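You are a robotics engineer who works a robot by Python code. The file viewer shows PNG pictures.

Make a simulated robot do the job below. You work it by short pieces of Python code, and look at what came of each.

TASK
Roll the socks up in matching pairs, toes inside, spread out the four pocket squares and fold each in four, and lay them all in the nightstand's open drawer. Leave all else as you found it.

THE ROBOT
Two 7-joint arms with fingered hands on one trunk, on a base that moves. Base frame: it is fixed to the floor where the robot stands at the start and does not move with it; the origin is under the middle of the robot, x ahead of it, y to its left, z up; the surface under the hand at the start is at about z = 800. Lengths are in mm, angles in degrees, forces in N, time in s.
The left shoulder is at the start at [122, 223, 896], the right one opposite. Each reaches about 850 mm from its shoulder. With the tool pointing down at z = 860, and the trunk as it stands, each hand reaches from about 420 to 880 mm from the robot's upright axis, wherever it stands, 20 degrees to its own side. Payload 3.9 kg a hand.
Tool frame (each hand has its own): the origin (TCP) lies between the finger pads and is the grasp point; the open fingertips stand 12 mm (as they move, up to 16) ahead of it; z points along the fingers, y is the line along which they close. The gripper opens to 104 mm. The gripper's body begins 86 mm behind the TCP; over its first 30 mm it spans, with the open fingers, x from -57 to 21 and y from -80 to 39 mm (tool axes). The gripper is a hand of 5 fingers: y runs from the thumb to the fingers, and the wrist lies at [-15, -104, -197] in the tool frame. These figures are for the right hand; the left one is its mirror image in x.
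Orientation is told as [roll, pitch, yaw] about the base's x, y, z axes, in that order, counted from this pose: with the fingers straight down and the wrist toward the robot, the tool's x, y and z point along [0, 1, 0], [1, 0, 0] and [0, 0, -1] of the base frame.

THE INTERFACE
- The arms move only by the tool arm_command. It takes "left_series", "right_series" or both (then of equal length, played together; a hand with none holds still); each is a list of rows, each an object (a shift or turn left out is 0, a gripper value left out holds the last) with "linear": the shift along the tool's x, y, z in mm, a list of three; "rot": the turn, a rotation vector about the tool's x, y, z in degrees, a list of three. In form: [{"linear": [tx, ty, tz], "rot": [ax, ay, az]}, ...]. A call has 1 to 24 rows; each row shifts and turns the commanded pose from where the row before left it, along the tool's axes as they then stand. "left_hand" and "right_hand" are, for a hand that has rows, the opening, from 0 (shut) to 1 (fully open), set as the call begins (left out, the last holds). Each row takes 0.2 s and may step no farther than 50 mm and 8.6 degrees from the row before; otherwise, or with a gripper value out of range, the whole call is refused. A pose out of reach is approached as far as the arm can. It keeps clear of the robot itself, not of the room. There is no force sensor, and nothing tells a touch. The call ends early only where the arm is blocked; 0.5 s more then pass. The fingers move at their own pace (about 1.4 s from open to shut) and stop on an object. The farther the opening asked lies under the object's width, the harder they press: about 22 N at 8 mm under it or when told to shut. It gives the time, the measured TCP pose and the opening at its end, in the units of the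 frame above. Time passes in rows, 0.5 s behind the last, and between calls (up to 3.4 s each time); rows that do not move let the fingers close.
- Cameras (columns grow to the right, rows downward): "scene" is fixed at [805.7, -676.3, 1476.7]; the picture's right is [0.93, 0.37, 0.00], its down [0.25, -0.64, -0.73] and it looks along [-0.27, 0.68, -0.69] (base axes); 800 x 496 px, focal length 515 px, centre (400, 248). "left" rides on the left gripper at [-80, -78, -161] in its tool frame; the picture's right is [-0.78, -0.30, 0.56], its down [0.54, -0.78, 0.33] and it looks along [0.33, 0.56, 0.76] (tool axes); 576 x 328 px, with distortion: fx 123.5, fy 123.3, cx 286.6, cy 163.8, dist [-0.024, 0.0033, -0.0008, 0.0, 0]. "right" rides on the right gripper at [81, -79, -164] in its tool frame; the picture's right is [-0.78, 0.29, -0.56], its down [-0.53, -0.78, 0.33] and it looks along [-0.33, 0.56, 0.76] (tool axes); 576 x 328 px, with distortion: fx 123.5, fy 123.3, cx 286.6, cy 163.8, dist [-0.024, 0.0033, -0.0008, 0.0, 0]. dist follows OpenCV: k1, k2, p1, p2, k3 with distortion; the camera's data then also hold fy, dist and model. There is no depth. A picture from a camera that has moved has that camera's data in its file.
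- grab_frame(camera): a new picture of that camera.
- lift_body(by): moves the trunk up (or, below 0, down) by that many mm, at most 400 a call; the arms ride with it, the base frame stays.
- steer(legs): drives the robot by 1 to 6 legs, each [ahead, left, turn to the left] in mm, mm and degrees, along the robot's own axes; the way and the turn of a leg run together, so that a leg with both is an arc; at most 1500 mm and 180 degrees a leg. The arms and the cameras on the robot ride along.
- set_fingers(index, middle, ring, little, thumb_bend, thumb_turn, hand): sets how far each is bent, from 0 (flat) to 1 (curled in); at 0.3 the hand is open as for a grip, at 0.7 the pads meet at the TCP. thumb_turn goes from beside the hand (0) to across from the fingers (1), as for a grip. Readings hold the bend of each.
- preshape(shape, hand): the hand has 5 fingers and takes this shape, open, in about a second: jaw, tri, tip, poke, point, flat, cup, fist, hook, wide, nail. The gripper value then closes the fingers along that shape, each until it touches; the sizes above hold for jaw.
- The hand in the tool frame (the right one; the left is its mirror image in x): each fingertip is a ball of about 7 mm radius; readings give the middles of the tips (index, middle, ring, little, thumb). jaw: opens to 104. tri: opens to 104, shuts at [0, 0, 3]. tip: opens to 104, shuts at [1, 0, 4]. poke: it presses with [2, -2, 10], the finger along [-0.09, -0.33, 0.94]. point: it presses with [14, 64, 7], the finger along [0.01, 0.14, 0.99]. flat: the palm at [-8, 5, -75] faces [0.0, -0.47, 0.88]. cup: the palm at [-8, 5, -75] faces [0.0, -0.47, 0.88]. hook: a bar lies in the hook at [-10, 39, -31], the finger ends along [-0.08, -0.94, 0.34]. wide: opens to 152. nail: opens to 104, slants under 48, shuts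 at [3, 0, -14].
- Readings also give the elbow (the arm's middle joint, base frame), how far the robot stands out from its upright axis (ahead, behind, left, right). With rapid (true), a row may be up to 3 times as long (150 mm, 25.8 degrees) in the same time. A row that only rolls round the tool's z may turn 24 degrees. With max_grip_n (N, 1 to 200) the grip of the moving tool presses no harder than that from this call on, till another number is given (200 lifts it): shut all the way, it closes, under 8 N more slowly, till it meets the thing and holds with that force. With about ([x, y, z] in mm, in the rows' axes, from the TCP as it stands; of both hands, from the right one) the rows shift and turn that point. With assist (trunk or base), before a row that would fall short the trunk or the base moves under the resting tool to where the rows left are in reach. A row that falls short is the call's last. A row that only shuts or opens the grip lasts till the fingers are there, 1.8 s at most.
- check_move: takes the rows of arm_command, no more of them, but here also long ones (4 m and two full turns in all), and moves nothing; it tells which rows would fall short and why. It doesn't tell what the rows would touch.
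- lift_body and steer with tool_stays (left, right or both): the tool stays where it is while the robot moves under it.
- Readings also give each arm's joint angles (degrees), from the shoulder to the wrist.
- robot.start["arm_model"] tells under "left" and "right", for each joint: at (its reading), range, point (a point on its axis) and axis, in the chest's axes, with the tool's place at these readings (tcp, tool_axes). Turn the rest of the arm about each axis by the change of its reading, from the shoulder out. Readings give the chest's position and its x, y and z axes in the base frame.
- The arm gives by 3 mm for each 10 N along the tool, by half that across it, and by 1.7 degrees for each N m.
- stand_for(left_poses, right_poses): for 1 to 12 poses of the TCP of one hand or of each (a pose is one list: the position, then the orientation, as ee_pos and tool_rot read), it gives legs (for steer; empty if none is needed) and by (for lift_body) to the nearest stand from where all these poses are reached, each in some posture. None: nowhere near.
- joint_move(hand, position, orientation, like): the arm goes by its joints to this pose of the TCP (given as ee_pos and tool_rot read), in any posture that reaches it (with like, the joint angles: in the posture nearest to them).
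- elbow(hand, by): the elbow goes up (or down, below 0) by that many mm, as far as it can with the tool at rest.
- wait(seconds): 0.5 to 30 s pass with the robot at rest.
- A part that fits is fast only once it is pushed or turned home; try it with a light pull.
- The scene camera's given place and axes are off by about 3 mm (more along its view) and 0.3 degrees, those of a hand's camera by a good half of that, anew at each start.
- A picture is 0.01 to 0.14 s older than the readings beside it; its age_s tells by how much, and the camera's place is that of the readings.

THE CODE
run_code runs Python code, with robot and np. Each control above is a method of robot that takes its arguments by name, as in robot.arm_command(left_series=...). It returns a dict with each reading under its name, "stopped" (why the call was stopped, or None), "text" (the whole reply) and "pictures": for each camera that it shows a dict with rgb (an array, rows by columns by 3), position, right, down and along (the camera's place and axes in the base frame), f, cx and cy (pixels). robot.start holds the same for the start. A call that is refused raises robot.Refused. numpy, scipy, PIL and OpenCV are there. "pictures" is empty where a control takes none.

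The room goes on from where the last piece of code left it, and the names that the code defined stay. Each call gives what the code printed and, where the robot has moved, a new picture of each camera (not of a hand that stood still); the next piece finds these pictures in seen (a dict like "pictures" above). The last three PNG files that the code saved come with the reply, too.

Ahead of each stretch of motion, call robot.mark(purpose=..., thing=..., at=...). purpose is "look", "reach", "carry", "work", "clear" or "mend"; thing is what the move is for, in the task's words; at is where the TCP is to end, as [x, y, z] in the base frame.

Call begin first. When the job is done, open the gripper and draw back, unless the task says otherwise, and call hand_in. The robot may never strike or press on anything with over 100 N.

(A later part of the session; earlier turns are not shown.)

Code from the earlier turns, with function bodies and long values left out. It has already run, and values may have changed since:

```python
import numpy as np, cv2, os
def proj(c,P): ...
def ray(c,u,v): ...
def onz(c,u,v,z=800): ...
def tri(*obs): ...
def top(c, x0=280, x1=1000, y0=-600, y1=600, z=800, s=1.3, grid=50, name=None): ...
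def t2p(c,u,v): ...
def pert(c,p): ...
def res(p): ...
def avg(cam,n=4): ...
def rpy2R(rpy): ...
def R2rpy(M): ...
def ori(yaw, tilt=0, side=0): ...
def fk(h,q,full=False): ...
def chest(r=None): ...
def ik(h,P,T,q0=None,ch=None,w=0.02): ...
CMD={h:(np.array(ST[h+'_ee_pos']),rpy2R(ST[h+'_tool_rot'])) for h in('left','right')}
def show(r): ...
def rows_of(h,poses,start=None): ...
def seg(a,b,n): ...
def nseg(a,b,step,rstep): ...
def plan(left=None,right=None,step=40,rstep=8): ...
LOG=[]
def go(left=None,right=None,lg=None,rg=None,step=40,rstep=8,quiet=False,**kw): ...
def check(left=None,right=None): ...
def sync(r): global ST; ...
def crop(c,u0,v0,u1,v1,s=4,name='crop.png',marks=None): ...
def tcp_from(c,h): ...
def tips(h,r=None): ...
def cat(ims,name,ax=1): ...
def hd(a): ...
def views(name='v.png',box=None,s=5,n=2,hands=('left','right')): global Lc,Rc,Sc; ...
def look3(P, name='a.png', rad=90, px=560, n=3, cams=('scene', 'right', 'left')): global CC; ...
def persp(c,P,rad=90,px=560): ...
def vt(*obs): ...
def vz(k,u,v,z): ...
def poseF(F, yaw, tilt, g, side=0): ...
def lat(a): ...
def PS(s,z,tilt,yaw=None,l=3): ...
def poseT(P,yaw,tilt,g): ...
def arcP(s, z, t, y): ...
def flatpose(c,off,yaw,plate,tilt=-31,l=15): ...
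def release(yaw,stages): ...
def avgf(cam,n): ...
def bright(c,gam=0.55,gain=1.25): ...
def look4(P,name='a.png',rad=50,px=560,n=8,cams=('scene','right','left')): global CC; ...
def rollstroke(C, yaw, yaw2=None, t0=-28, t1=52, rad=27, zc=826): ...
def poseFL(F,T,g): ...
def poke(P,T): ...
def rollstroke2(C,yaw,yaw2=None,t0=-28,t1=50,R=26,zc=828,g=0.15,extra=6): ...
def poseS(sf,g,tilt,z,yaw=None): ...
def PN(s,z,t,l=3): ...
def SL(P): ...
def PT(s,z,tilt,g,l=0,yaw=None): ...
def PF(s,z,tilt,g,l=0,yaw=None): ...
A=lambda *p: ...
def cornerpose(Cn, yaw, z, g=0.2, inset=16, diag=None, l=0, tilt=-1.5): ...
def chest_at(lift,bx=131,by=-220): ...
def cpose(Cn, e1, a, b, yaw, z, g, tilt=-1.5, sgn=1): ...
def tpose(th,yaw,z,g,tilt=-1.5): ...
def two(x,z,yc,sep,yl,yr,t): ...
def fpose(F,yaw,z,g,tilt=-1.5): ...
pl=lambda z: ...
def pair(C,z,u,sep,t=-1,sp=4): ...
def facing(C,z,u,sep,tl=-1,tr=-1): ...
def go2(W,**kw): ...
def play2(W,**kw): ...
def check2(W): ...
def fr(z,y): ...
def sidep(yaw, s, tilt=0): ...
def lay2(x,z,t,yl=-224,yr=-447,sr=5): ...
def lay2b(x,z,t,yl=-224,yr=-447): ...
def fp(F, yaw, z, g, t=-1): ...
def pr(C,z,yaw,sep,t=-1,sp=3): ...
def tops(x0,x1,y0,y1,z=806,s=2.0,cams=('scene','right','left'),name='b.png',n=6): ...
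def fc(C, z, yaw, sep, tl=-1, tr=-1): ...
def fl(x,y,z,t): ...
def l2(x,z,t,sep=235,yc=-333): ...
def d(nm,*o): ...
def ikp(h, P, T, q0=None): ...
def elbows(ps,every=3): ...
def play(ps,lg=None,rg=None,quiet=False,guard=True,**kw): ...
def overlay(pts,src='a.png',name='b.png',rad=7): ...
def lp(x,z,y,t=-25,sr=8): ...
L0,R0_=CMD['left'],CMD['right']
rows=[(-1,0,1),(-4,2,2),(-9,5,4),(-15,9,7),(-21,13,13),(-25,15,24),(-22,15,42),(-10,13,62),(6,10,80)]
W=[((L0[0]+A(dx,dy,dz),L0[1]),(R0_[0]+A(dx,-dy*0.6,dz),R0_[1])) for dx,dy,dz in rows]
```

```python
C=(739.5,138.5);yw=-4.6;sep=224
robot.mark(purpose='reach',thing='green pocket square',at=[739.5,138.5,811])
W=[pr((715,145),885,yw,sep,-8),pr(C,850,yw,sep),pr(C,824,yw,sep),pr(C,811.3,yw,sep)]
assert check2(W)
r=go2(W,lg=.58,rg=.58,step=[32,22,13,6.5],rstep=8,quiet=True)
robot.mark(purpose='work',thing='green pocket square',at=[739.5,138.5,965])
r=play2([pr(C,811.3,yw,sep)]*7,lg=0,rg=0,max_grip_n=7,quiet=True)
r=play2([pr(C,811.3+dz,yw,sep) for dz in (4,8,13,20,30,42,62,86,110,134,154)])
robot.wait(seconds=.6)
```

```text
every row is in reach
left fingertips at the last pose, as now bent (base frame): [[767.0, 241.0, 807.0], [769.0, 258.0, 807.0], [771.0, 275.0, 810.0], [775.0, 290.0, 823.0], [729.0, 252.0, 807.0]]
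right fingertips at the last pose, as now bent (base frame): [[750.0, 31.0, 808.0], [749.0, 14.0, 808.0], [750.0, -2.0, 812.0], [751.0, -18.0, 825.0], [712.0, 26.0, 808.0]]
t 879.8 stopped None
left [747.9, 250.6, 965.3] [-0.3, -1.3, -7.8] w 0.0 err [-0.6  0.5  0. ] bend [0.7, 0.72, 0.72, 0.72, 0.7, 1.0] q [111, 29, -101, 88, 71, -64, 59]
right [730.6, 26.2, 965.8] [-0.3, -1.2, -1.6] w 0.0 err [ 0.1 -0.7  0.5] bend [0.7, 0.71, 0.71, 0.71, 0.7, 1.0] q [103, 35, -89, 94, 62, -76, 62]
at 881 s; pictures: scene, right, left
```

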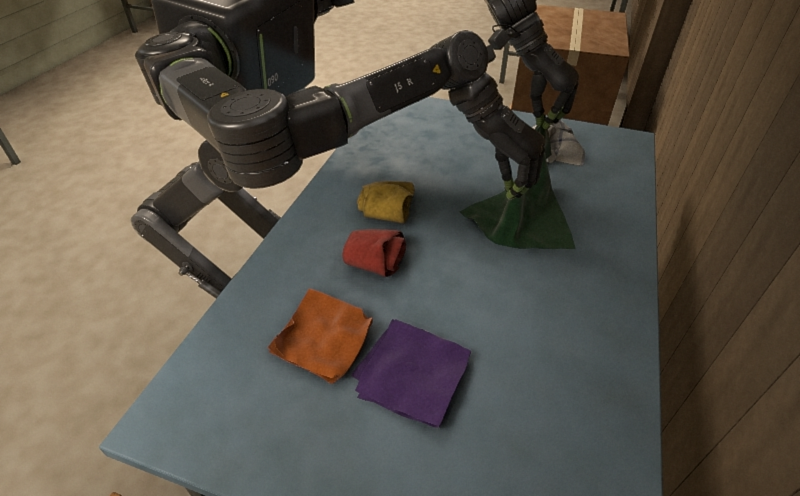

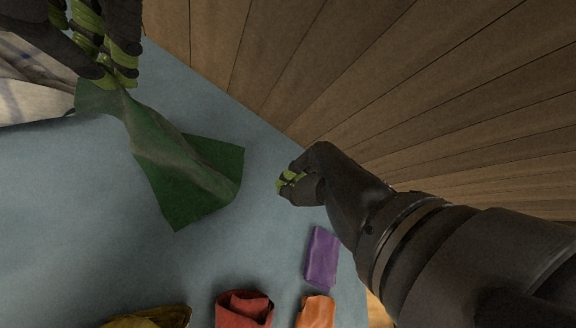

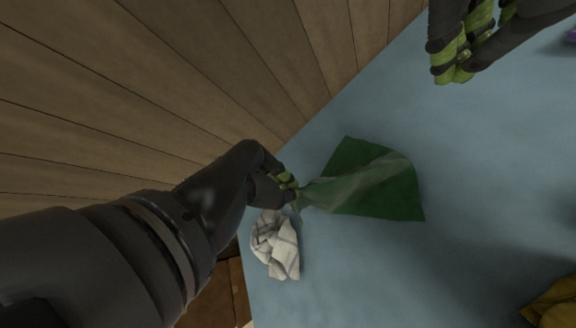

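```python
look4(A(740,138,890),rad=170,px=640,n=8)
```

```text
at 886 s; pictures: a.png
```

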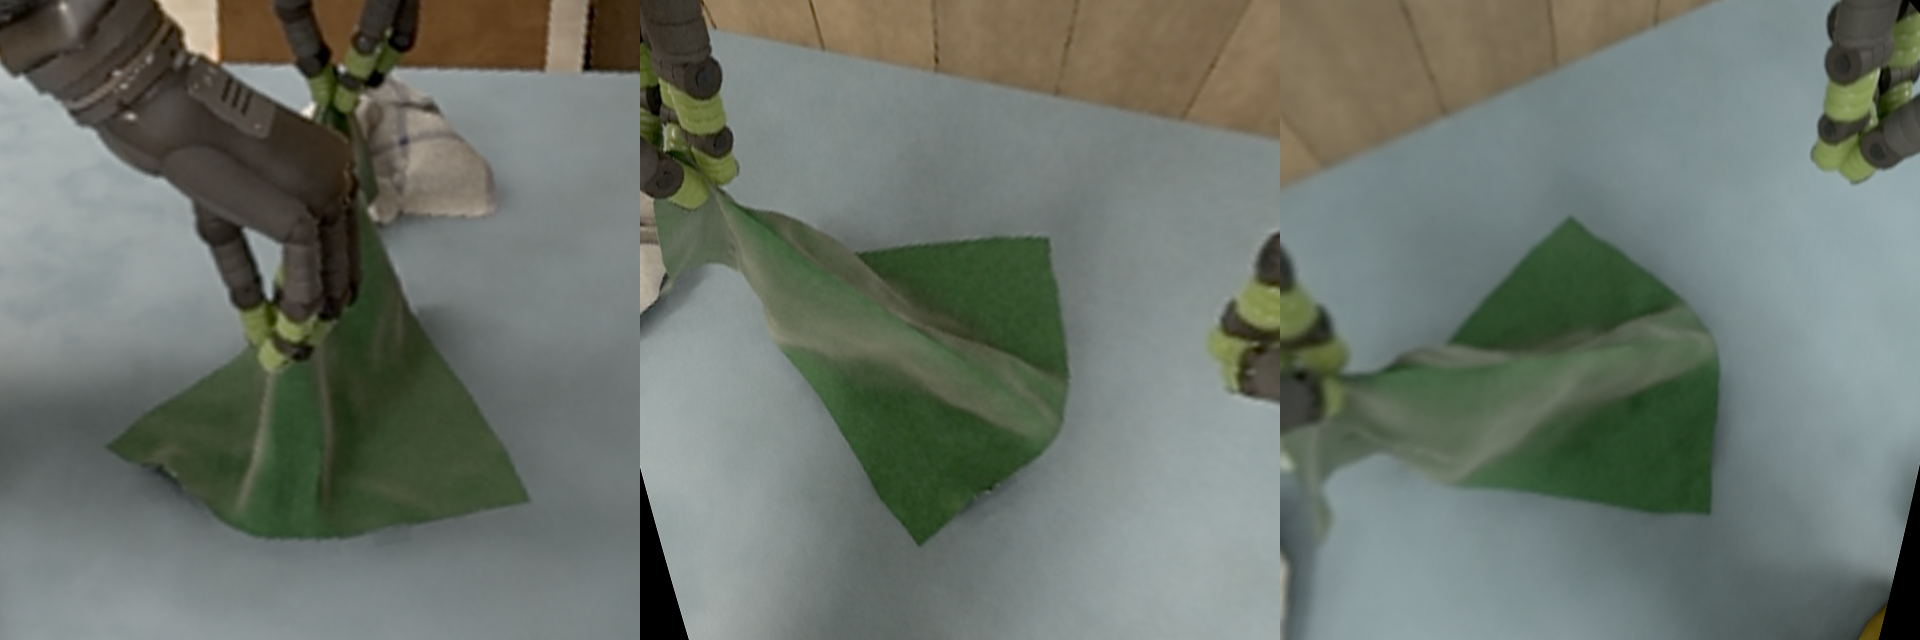

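```python
top(bright(avgf('scene',8)),580,900,0,240,z=803,s=2.5,grid=20,name='a.png')
top(bright(avgf('right',8)),580,900,0,240,z=803,s=2.5,grid=20,name='b.png')
top(bright(avgf('left',8)),580,900,0,240,z=803,s=2.5,grid=20,name='c.png')
for r in LOG[-3:]: print(r['left_ee_pos'],r['right_ee_pos'],r['left_tool_rot'],r['right_tool_rot'],tips('left',r)[:,2].round(1),tips('right',r)[:,2].round(1))
```

```text
[749.1, 250.1, 812.7] [731.8, 26.2, 813.2] [-0.4, -1.3, -7.8] [-0.3, -1.0, -1.6] [809.4 809.4 812.4 825.3 808.5] [810.  810.2 813.6 825.6 809.2]
[748.7, 250.0, 812.8] [731.4, 25.6, 813.2] [-0.4, -1.3, -7.9] [-0.3, -1.1, -1.6] [808.8 808.2 812.  825.1 809.8] [809.4 810.3 812.3 824.9 810.3]
[747.9, 250.6, 965.3] [730.6, 26.2, 965.8] [-0.3, -1.3, -7.8] [-0.3, -1.2, -1.6] [961.3 961.1 965.6 977.5 960.2] [961.4 963.1 965.3 978.  962.3]
at 891 s; pictures: a.png, b.png, c.png
```

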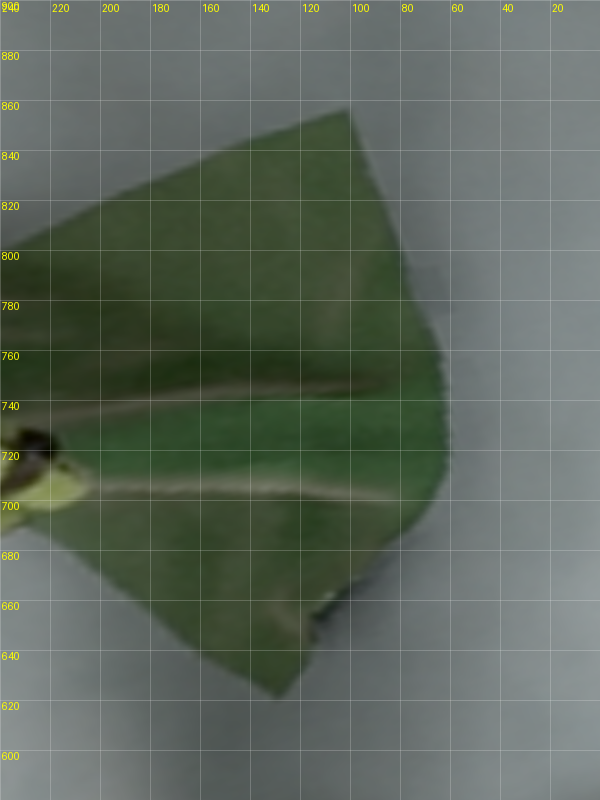

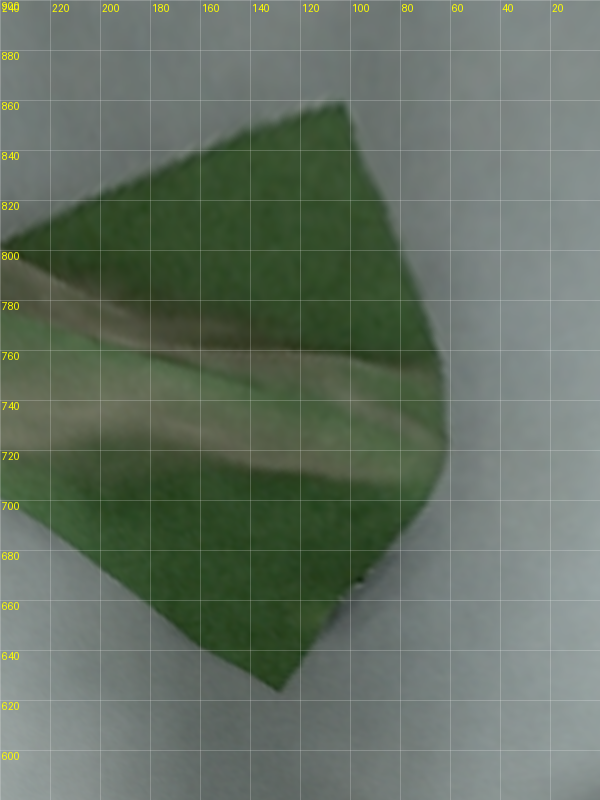

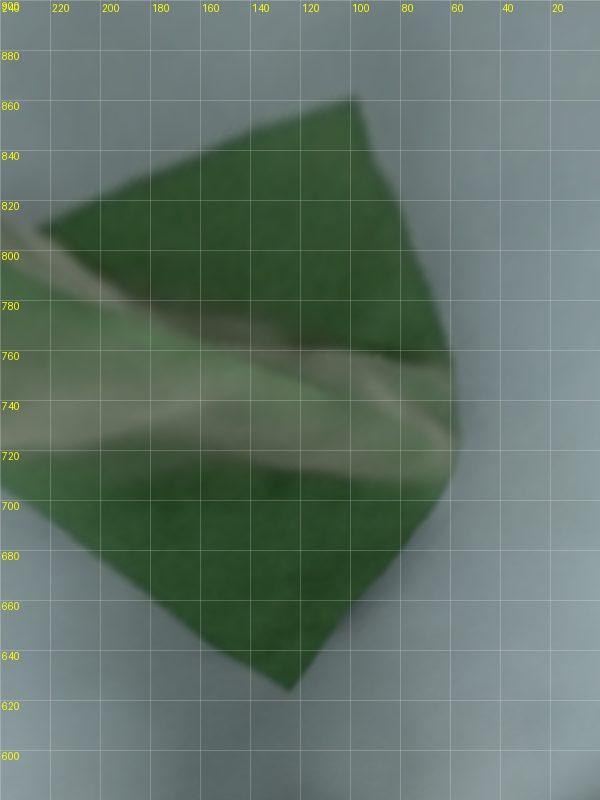

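```python
robot.mark(purpose='mend',thing='green pocket square',at=[733,88,811])
T=ori(-4,-1)
r=go(right=[(A(733,80,870),T),(A(733,88,826),T),(A(733,88,811.3),T)],rg=.52,step=[28,16,7.5],quiet=True)
r=play(dict(right=[(A(733,88,811.3),T)]*7),rg=0,max_grip_n=7,quiet=True)
r=play(dict(right=[(A(733,88-dy,811.3+dz),T) for dy,dz in ((0,4),(1,8),(2,13),(5,20),(9,30),(14,42))]))
```

```text
t 897.1 stopped None
left [748.5, 250.4, 965.2] [-0.3, -1.4, -7.8] w 0.0 err [ 0.   0.3 -0.1] bend [0.7, 0.72, 0.72, 0.72, 0.7, 1.0] q [111, 29, -101, 88, 71, -64, 59]
right [733.9, 72.7, 853.5] [-0.2, -1.2, -4.0] w 0.0 err [ 0.9 -1.3  0.2] bend [0.7, 0.71, 0.72, 0.72, 0.7, 1.0] q [93, 27, -95, 90, 50, -71, 75]
at 897 s; pictures: scene, right
```

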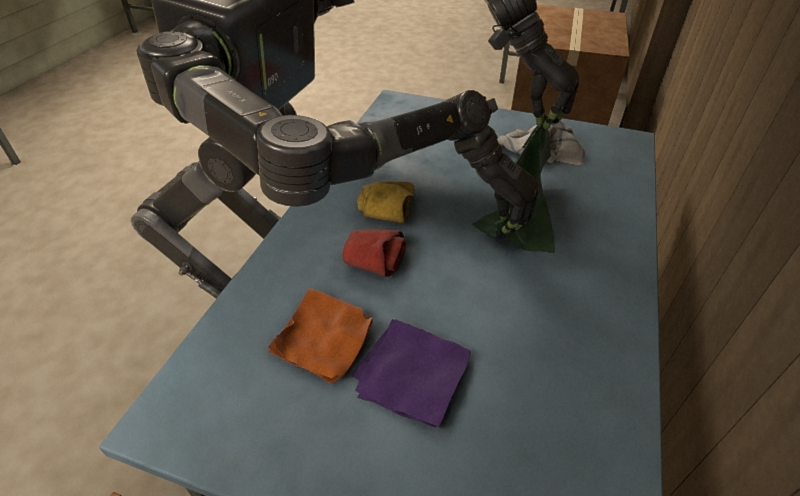

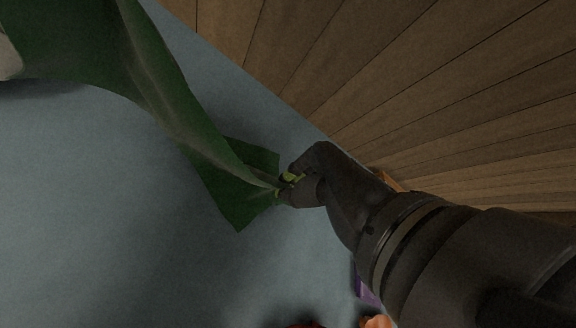

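```python
robot.mark(purpose='work',thing='green pocket square',at=[731,30,965])
r=go(right=[(A(732,47,900),T),(A(731,35,935),ori(-3,-1)),(A(731,31,965),ori(-1.6,-1))],step=20); robot.wait(seconds=.6)
```

```text
t 899.2 stopped None
left [748.4, 250.0, 965.2] [-0.4, -1.4, -7.8] w 0.0 err [-0.1 -0.1 -0.1] bend [0.7, 0.72, 0.72, 0.72, 0.7, 1.0] q [111, 29, -101, 88, 71, -64, 59]
right [731.3, 30.3, 965.6] [-0.1, -1.2, -1.6] w 0.0 err [ 0.3 -0.7  0.6] bend [0.7, 0.71, 0.72, 0.72, 0.7, 1.0] q [103, 34, -89, 93, 62, -76, 63]
at 900 s; pictures: scene, right
```

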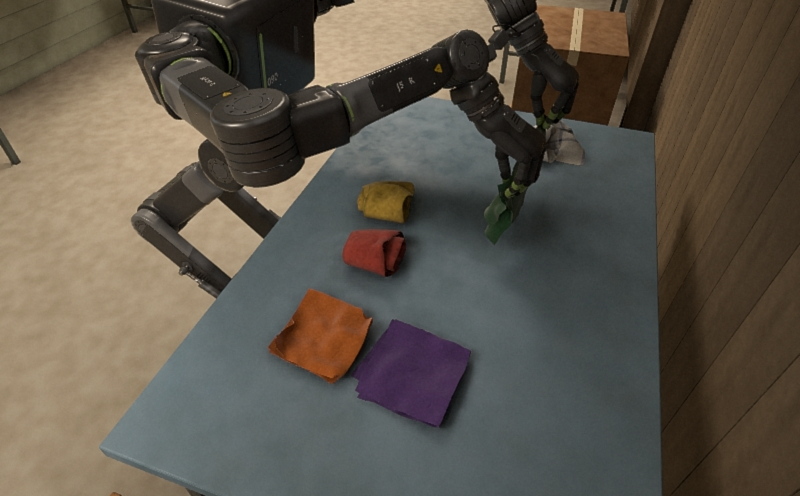

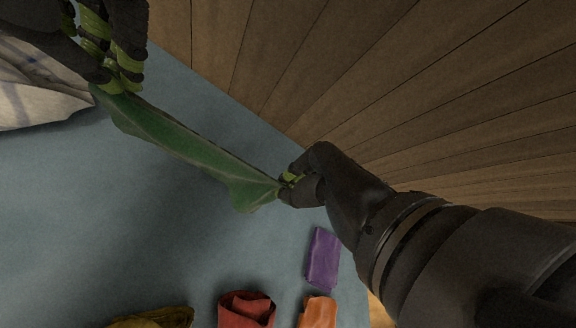

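```python
look4(A(740,138,890),rad=170,px=640,n=8)
```

```text
at 901 s; pictures: a.png
```

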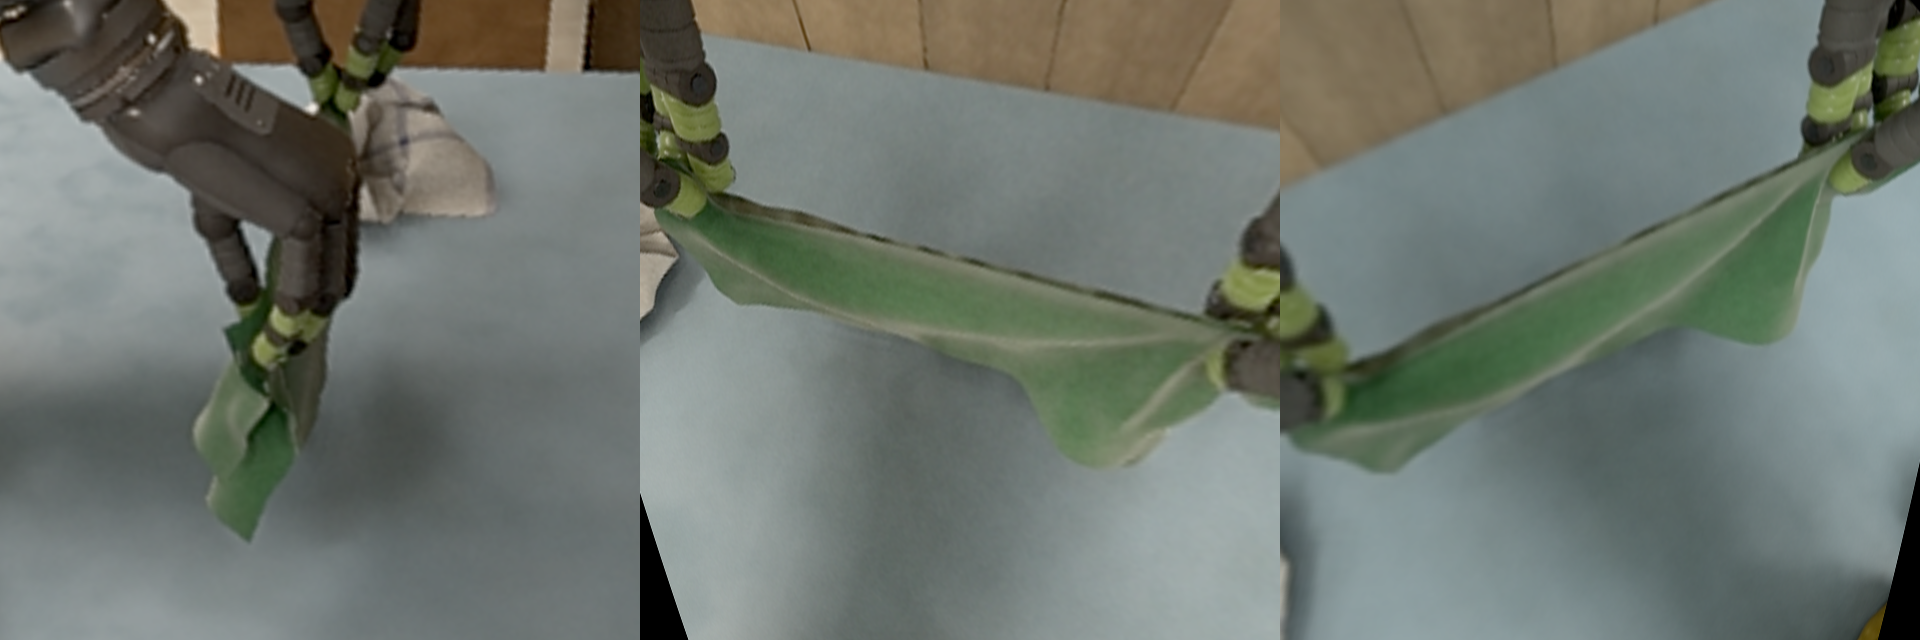

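```python
look4(A(722,40,900),rad=85,px=640,n=12)
```

```text
at 901 s; pictures: a.png
```

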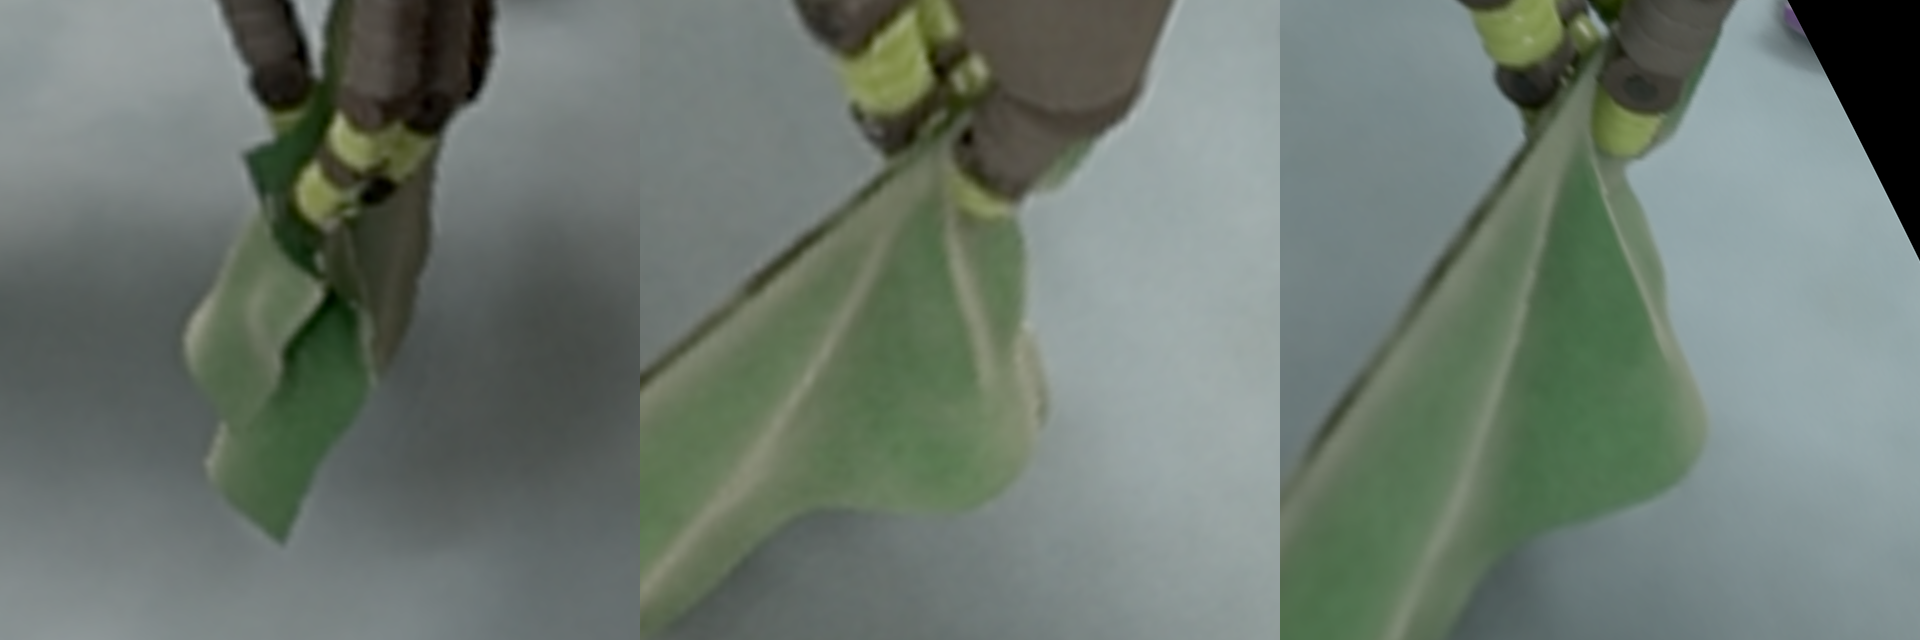

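```python
Lp=(tips('right')[4]+tips('right')[0])/2; print(Lp)
for nm,p in (('near',(250,428)),('far',(283,545)),('kink',(320,285)),('top',(245,155))):
    print(nm,[(vz('scene',*p,z).round(0).tolist(),round(np.linalg.norm(vz('scene',*p,z)-Lp))) for z in ((845,855,865,875,885,895) if nm in('near','far') else (900,920,940,960,980))])
d('nearbulge',('scene',183,340),('left',1705,430))
d('nearbulge',('scene',183,340),('right',990,500))
d('farbulge',('scene',207,465),('right',1047,400))
d('far',('scene',283,545),('right',1028,325))
d('top',('scene',245,155),('right',1050,190))
d('top',('scene',245,155),('left',1720,35))
```

```text
[728.03730372  33.68464771 961.07297307]
near [([700.0, 58.0, 845.0], 122), ([702.0, 46.0, 855.0], 110), ([704.0, 35.0, 865.0], 99), ([705.0, 23.0, 875.0], 90), ([707.0, 11.0, 885.0], 82), ([708.0, -0.0, 895.0], 77)]
far [([715.0, 11.0, 845.0], 119), ([717.0, -0.0, 855.0], 112), ([718.0, -11.0, 865.0], 106), ([720.0, -22.0, 875.0], 103), ([721.0, -33.0, 885.0], 101), ([723.0, -44.0, 895.0], 102)]
kink [([720.0, 55.0, 900.0], 65), ([723.0, 30.0, 920.0], 42), ([726.0, 4.0, 940.0], 36), ([729.0, -21.0, 960.0], 55), ([732.0, -47.0, 980.0], 83)]
top [([692.0, 112.0, 900.0], 105), ([696.0, 84.0, 920.0], 73), ([700.0, 57.0, 940.0], 42), ([704.0, 30.0, 960.0], 24), ([708.0, 2.0, 980.0], 42)]
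nearbulge [685.1  49.5 882.2] [1.7, 1.7] 91
nearbulge [684.2  63.5 871.3] [3.2, 3.2] 104
farbulge [695.2  26.8 858.1] [2.5, 2.5] 108
far [718.3   8.5 848.1] [2.6, 2.6] 116
top [706.8  26.4 963.2] [2.3, 2.3] 23
top [707.4   8.3 975.6] [0.2, 0.2] 36
at 901 s; pictures: none, as the robot has not moved
```

```python
sep=220
W=[pr((680,142),962,-2,sep,3),pr((618,145),956,0,sep,6),pr((606,145),935,0,sep,6),pr((620,145),910,0,sep,6),pr((675,145),893,0,sep,6),pr((718,145),858,0,sep,6),pr((750,145),826,0,sep,6)]
assert check2(W)
robot.mark(purpose='work',thing='green pocket square',at=[750,145,826])
r=go2(W,step=[24,22,13,15,20,20,16])
```

```text
every row is in reach
left fingertips at the last pose, as now bent (base frame): [[751.0, 249.0, 822.0], [750.0, 266.0, 822.0], [752.0, 283.0, 826.0], [756.0, 297.0, 837.0], [738.0, 255.0, 823.0]]
right fingertips at the last pose, as now bent (base frame): [[752.0, 41.0, 823.0], [752.0, 23.0, 822.0], [753.0, 6.0, 827.0], [756.0, -9.0, 839.0], [742.0, 33.0, 824.0]]
t 905.7 stopped None
left [750.3, 255.0, 825.4] [-0.2, 5.9, -3.1] w 0.0 err [ 0.3  0.  -0.6] bend [0.7, 0.72, 0.72, 0.72, 0.7, 1.0] q [99, 24, -106, 80, 66, -58, 64]
right [751.5, 34.0, 827.0] [-0.2, 5.8, 3.0] w 0.0 err [ 1.5 -1.   1. ] bend [0.7, 0.71, 0.72, 0.72, 0.7, 1.0] q [91, 30, -94, 80, 61, -63, 55]
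at 906 s; pictures: scene, right, left
```

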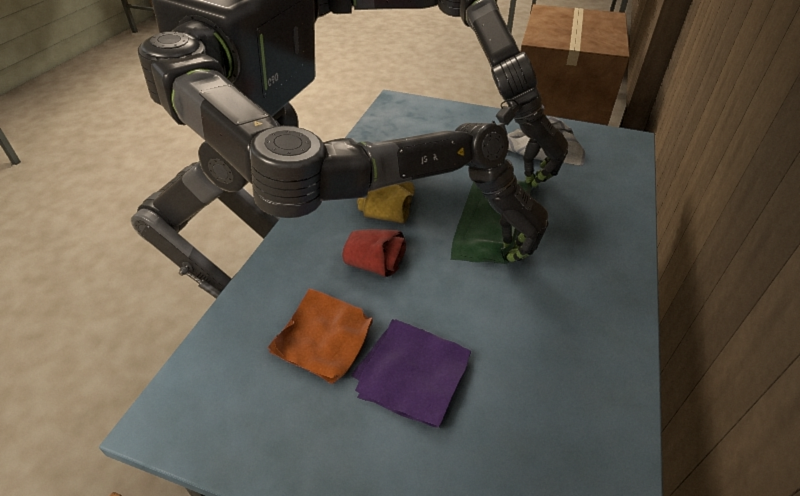

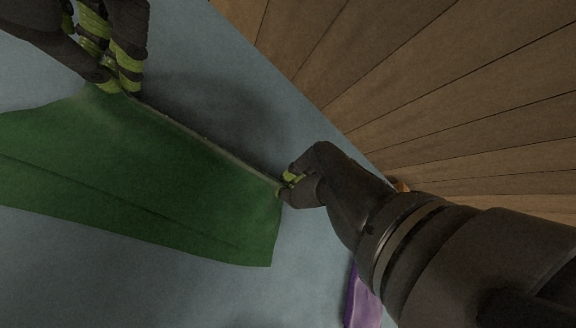

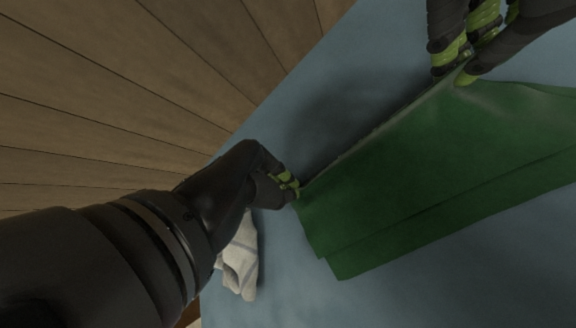

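```python
top(bright(avgf('scene',8)),560,820,-30,320,z=803,s=2.4,grid=20,name='a.png')
top(bright(avgf('right',8)),560,820,-30,320,z=803,s=2.4,grid=20,name='b.png')
top(bright(avgf('left',8)),560,820,-30,320,z=803,s=2.4,grid=20,name='c.png')
```

```text
at 906 s; pictures: a.png, b.png, c.png
```

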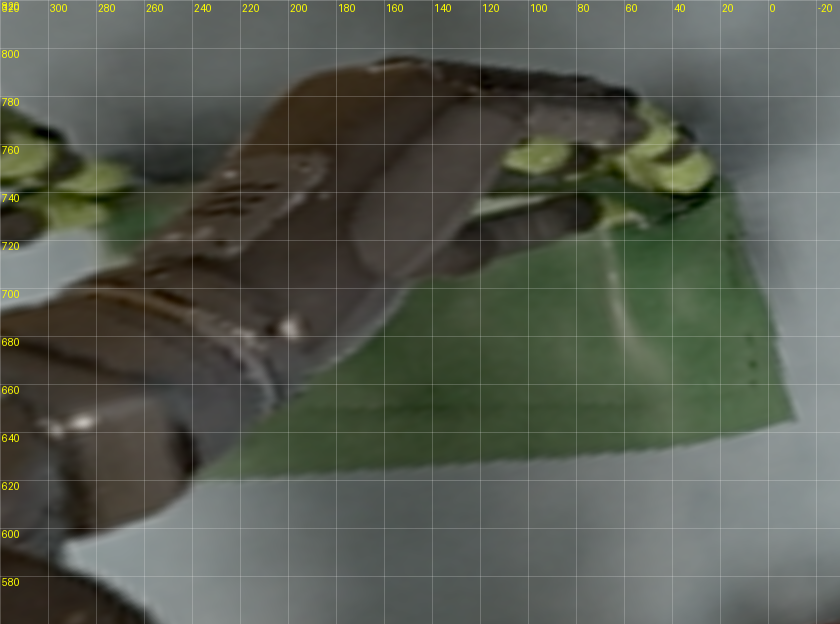

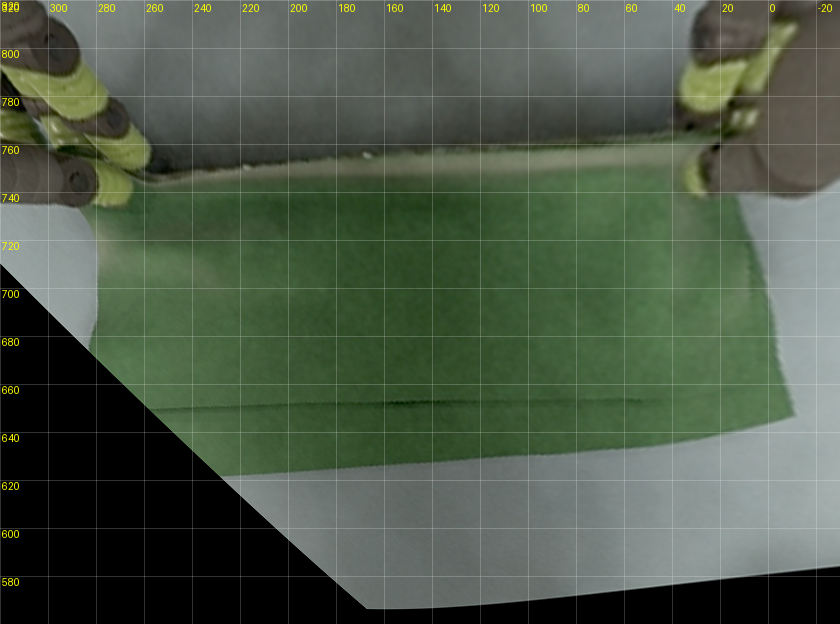

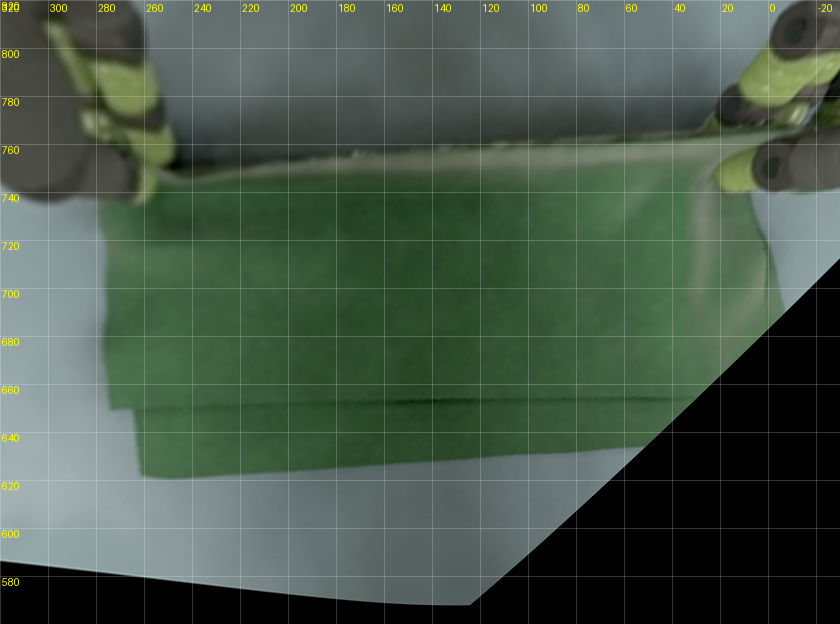

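```python
robot.mark(purpose='mend',thing='green pocket square',at=[715,200,1190])
Rr=CMD['right']; 
r=play(dict(right=[(Rr[0]+A(dx,dy,dz),Rr[1]) for dx,dy,dz in ((1,0,1),(3,0,3),(6,-2,8),(9,-5,18),(11,-10,34))]),rg=.3,quiet=True)
W=[((A(735,240,900),ori(-3,0)),(A(755,-5,900),sidep(0,18))),
   ((A(715,205,1030),ori(-3,-14)),(A(730,-15,935),sidep(0,42))),
   ((A(715,195,1190),ori(-3,-25)),(A(705,0,955),sidep(0,62)))]
assert check2(W)
r=go2(W,step=[25,35,35],rstep=7); print(r['right_elbow']); robot.wait(seconds=1.2)
```

```text
every row is in reach
left fingertips at the last pose, as now bent (base frame): [[716.0, 190.0, 1187.0], [716.0, 207.0, 1186.0], [716.0, 224.0, 1190.0], [713.0, 240.0, 1201.0], [705.0, 197.0, 1181.0]]
right fingertips at the last pose, as now bent (base frame): [[729.0, 5.0, 960.0], [728.0, -3.0, 945.0], [729.0, -15.0, 931.0], [731.0, -32.0, 924.0], [682.0, 1.0, 954.0]]
t 910.2 stopped None
left [714.2, 195.8, 1189.7] [-0.2, -24.8, -2.9] w 0.0 err [-0.8  0.8 -0.3] bend [0.7, 0.72, 0.72, 0.72, 0.7, 1.0] q [131, 24, -94, 94, 64, -76, 74]
right [706.7, -1.8, 955.6] [61.9, -0.4, 0.0] w 31.0 err [ 1.7 -1.8  0.6] bend [0.58, 0.58, 0.58, 0.58, 0.58, 1.0] q [72, 59, -69, 95, 112, -28, 34]
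[334.0, -328.0, 1034.0]
at 912 s; pictures: scene, right, left
```

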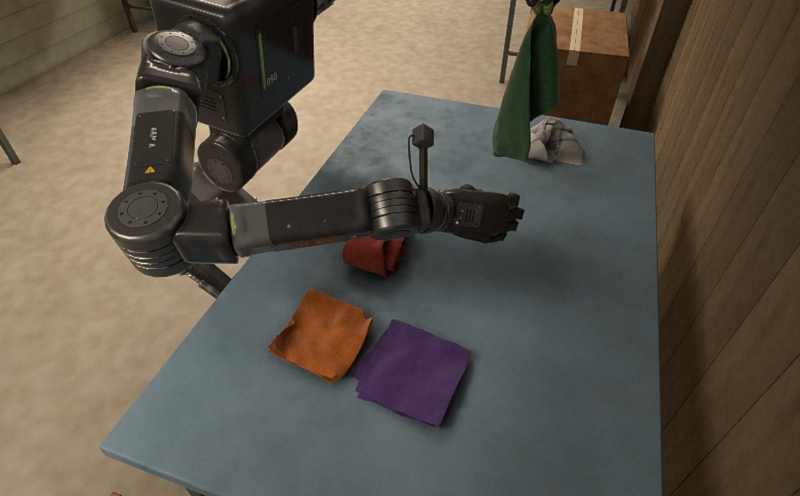

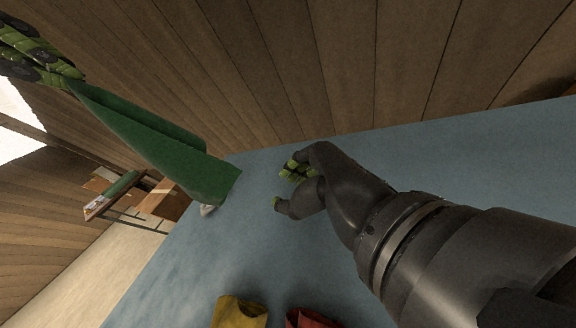

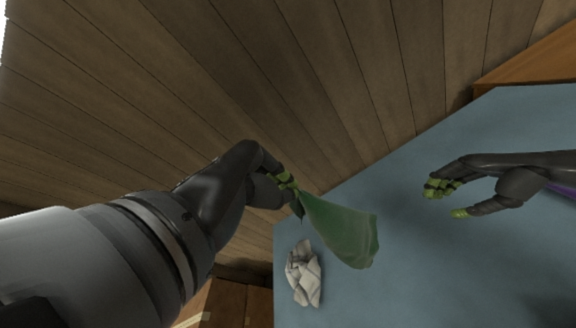

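```python
look4(A(715,195,1040),rad=190,px=640,n=8)
```

```text
at 916 s; pictures: a.png
```

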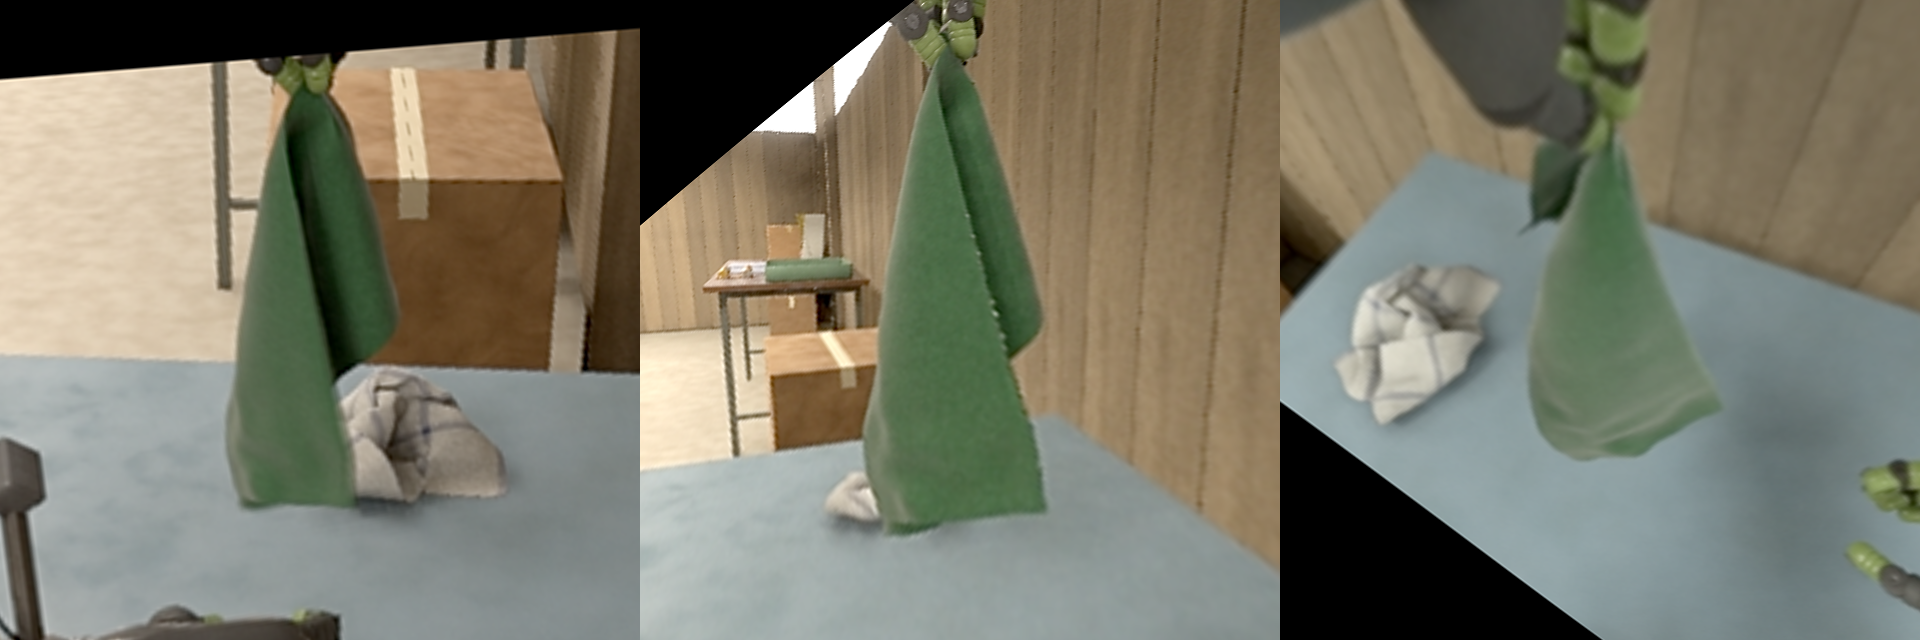

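```python
Lp=(tips('left')[4]+tips('left')[0])/2; print(Lp)
d('crease end',('scene',355,505),('right',1046,512),('left',1722,408))
d('corner',('scene',242,507),('right',888,533))
d('corner',('scene',242,507),('left',1590,460))
d('bulge',('scene',397,330),('right',1041,325))
look4(A(700,190,940),rad=80,px=640,n=12)
```

```text
[ 711.43500296  192.82265629 1184.26444889]
crease end [736.6 110.8 961. ] [8.1, 3.1, 5.5] 239
corner [667.3 183.6 914.3] [1.3, 1.3] 274
corner [668.5 180.3 915.3] [0.8, 0.8] 273
bulge [ 762.2  186.5 1037.8] [2.2, 2.2] 155
at 916 s; pictures: a.png
```

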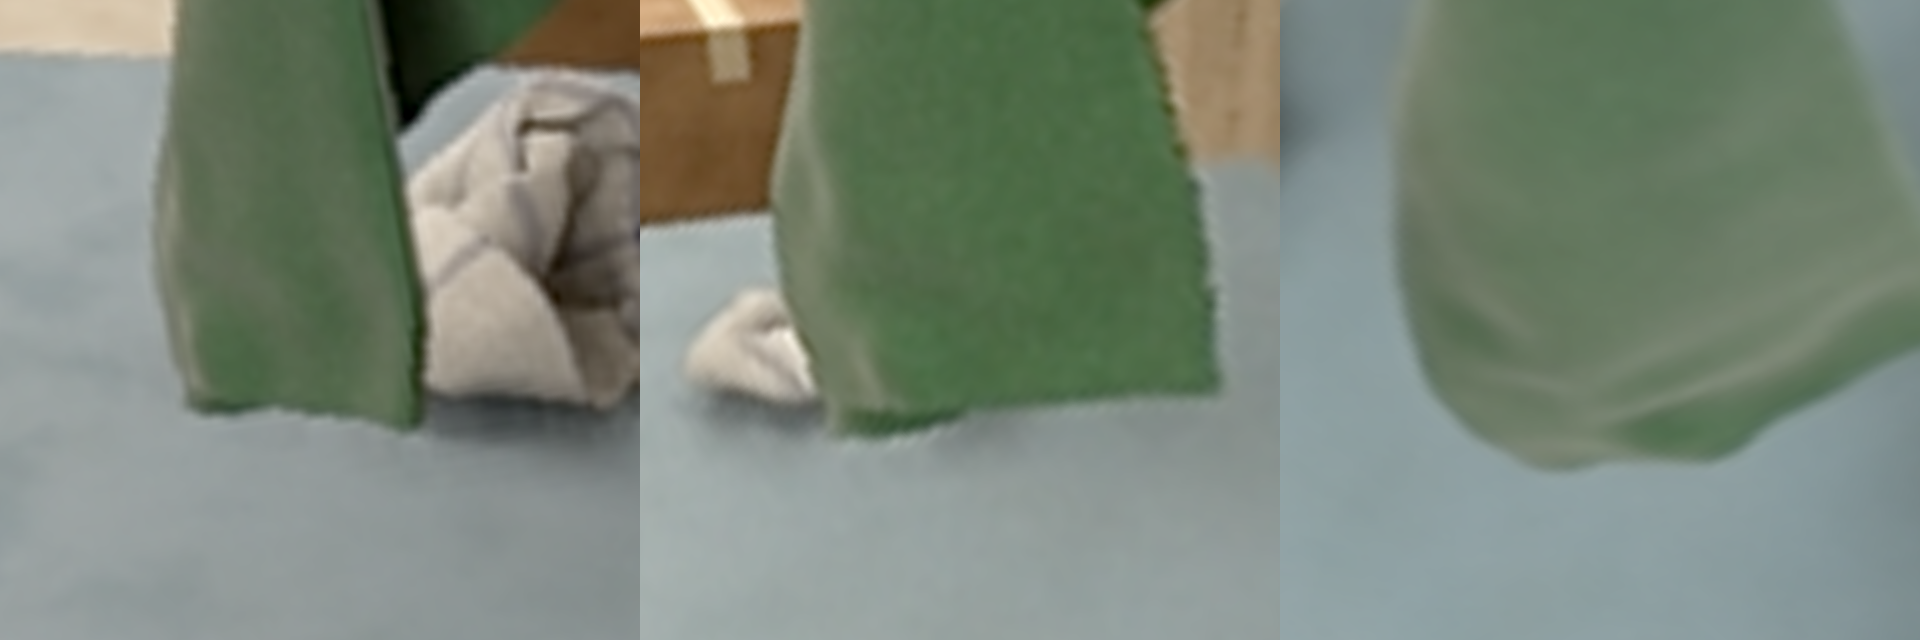

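```python
look4(A(720,215,1100),rad=100,px=640,n=16)
```

```text
at 916 s; pictures: a.png
```

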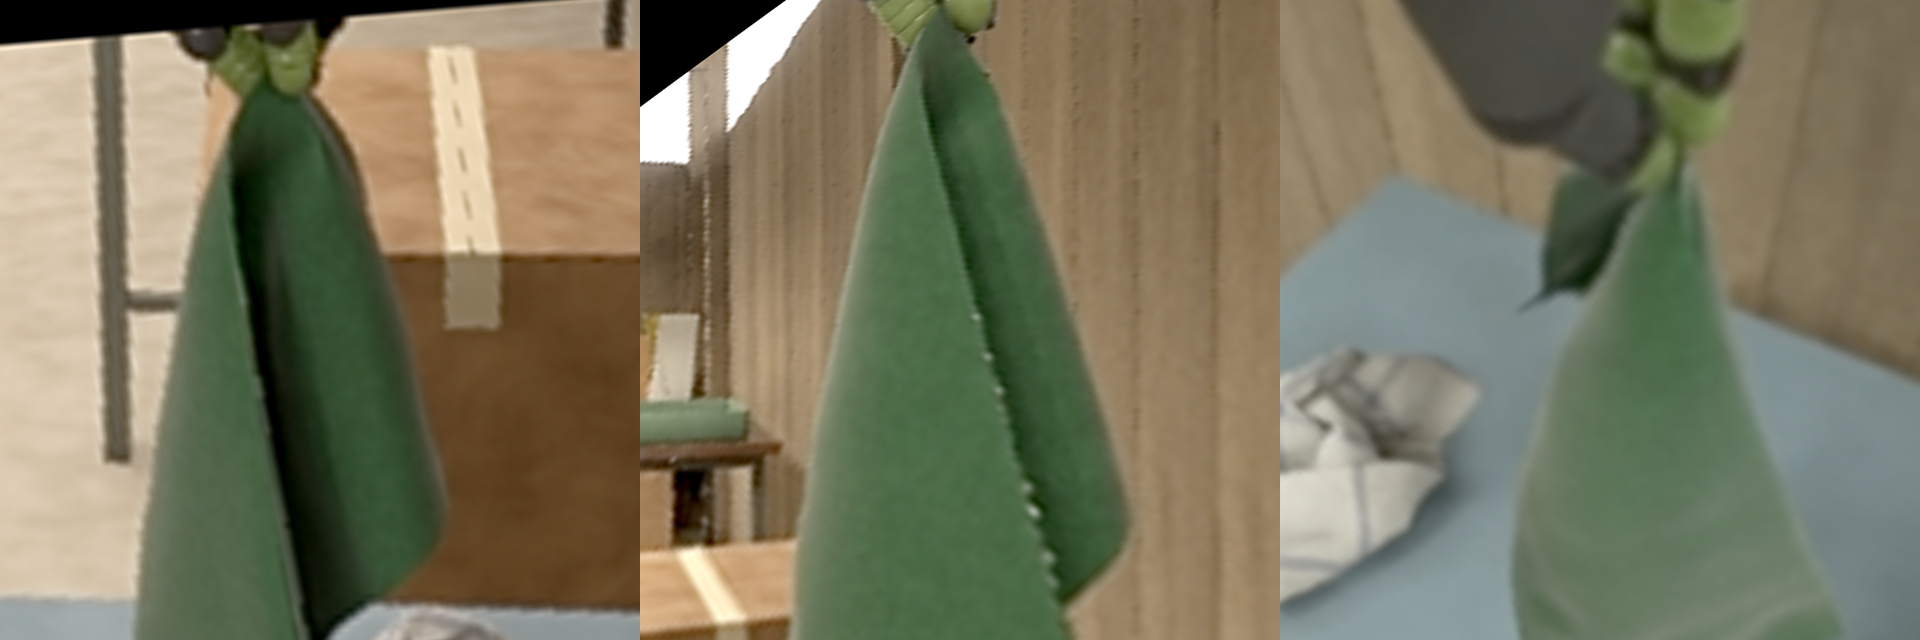

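```python
for nm,p in (('tip',(1520,312)),('edge',(1545,245)),('edge2',(1562,178)),('low',(1588,292))):
    print(nm,[(vz('left',*p,z).round(0).tolist(),round(np.linalg.norm(vz('left',*p,z)-Lp))) for z in (1150,1120,1100,1080,1060,1040)])
for yaw in (-90,-120,-140,-160):
    for P in (A(620,240,1110),A(660,240,1110)):
        print(yaw,P,ikp('left',P,ori(yaw,-10)))
```

```text
tip [([676.0, 210.0, 1150.0], 52), ([696.0, 227.0, 1120.0], 74), ([710.0, 238.0, 1100.0], 96), ([723.0, 250.0, 1080.0], 119), ([737.0, 261.0, 1060.0], 144), ([750.0, 272.0, 1040.0], 169)]
edge [([698.0, 218.0, 1150.0], 44), ([722.0, 236.0, 1120.0], 78), ([739.0, 248.0, 1100.0], 105), ([755.0, 261.0, 1080.0], 132), ([772.0, 273.0, 1060.0], 160), ([788.0, 285.0, 1040.0], 188)]
edge2 [([722.0, 228.0, 1150.0], 50), ([751.0, 249.0, 1120.0], 94), ([771.0, 262.0, 1100.0], 124), ([790.0, 276.0, 1080.0], 155), ([810.0, 290.0, 1060.0], 186), ([830.0, 304.0, 1040.0], 217)]
low [([690.0, 200.0, 1150.0], 41), ([713.0, 215.0, 1120.0], 68), ([728.0, 224.0, 1100.0], 92), ([744.0, 234.0, 1080.0], 117), ([759.0, 244.0, 1060.0], 143), ([774.0, 254.0, 1040.0], 169)]
-90 [ 620.  240. 1110.] (array([100.,  35., -61.,  83., 118., -83., -34.]), 0.0, 0.0, array([ 451.,  562., 1131.]))
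-90 [ 660.  240. 1110.] (array([102.,  31., -64.,  71., 119., -85., -41.]), 0.0, 0.0, array([ 463.,  538., 1141.]))
-120 [ 620.  240. 1110.] (array([ 107.,   25.,  -74.,   62.,  136., -100.,  -67.]), 0.0, 0.0, array([ 472.,  509., 1167.]))
-120 [ 660.  240. 1110.] (array([ 110.,   18.,  -79.,   44.,  138., -105.,  -76.]), 0.0, 0.0, array([ 481.,  468., 1183.]))
-140 [ 620.  240. 1110.] (array([ 114.,   16.,  -89.,   46.,  148., -114.,  -90.]), 0.0, 0.0, array([ 479.,  455., 1200.]))
-140 [ 660.  240. 1110.] (array([ 119.,    8., -112.,   31.,  163., -114., -103.]), 6.4, 3.3, array([ 477.,  415., 1224.]))
-160 [ 620.  240. 1110.] (array([ 124.,   11., -116.,   47.,  163., -114., -115.]), 11.3, 6.6, array([ 463.,  431., 1250.]))
-160 [ 660.  240. 1110.] (array([ 123.,    8., -120.,   38.,  163., -114., -120.]), 20.2, 11.4, array([ 467.,  413., 1245.]))
at 916 s; pictures: none, as the robot has not moved
```

```python
def curve(kA,ptsA,kB,ptsB):
    B=np.array(ptsB,float);t=np.linspace(0,len(B)-1,120);Bs=np.c_[np.interp(t,range(len(B)),B[:,0]),np.interp(t,range(len(B)),B[:,1])]
    for p in ptsA:
        o=[vt((kA,)+tuple(p),(kB,)+tuple(b)) for b in Bs];i=int(np.argmin([e[0] for P,e in o]))
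        print(p,Bs[i].round(),o[i],round(np.linalg.norm(o[i][0]-Lp)))
sc=[(232,150),(238,220),(245,290),(258,380),(275,480),(300,600)]
curve('scene',sc,'right',[(920,80),(945,190),(975,320),(1005,420),(1035,515),(1060,600)])
curve('scene',sc,'left',[(1690,160),(1715,260),(1750,400),(1800,530),(1845,640)])
print('belly');curve('scene',[(205,220),(180,310),(158,440)],'left',[(1640,200),(1580,315),(1540,420),(1512,540)])
print('bulge');curve('scene',[(360,190),(385,280),(420,400)],'right',[(1000,95),(1050,270),(1095,410),(1130,510)])
```

```text
(232, 150) [920.  80.] (array([ 697.9,  181.2, 1167. ]), [0.9, 0.9]) 25
(238, 220) [934. 140.] (array([ 700. ,  172.3, 1148.8]), [0.2, 0.2]) 43
(245, 290) [949. 207.] (array([ 702.5,  164.9, 1129.8]), [0.1, 0.1]) 62
(258, 380) [972. 306.] (array([ 706.9,  158.6, 1103.9]), [0.2, 0.2]) 87
(275, 480) [1004.  418.] (array([ 712.8,  149.9, 1075.5]), [0.1, 0.1]) 117
(300, 600) [1048.  561.] (array([ 721.1,  140.5, 1040.9]), [0.2, 0.2]) 153
(232, 150) [1713.  251.] (array([ 698.3,  172.6, 1170.6]), [0.1, 0.1]) 28
(238, 220) [1728.  313.] (array([ 700.5,  167.5, 1150.8]), [0.1, 0.1]) 43
(245, 290) [1741.  365.] (array([ 703.1,  162.6, 1130.9]), [0.3, 0.3]) 62
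(258, 380) [1759.  424.] (array([ 707.3,  155.5, 1105.1]), [0.1, 0.1]) 88
(275, 480) [1778.  472.] (array([ 713.3,  147.9, 1076.6]), [0.3, 0.3]) 117
(300, 600) [1796.  520.] (array([ 721.6,  138.8, 1041.7]), [0.2, 0.2]) 153
belly
(205, 220) [1574.  332.] (array([ 686. ,  201.9, 1137.2]), [0.0, 0.0]) 54
(180, 310) [1540.  419.] (array([ 677. ,  208. , 1104.6]), [0.1, 0.1]) 88
(158, 440) [1518.  516.] (array([ 668.2,  213.7, 1057. ]), [0.0, 0.0]) 136
bulge
(360, 190) [1018.  157.] (array([ 733.6,  199.6, 1149.4]), [0.0, 0.0]) 42
(385, 280) [1044.  249.] (array([ 741.5,  197.6, 1121.4]), [0.1, 0.1]) 70
(420, 400) [1083.  374.] (array([ 752.8,  193.8, 1083.7]), [0.2, 0.2]) 109
at 916 s; pictures: none, as the robot has not moved
```

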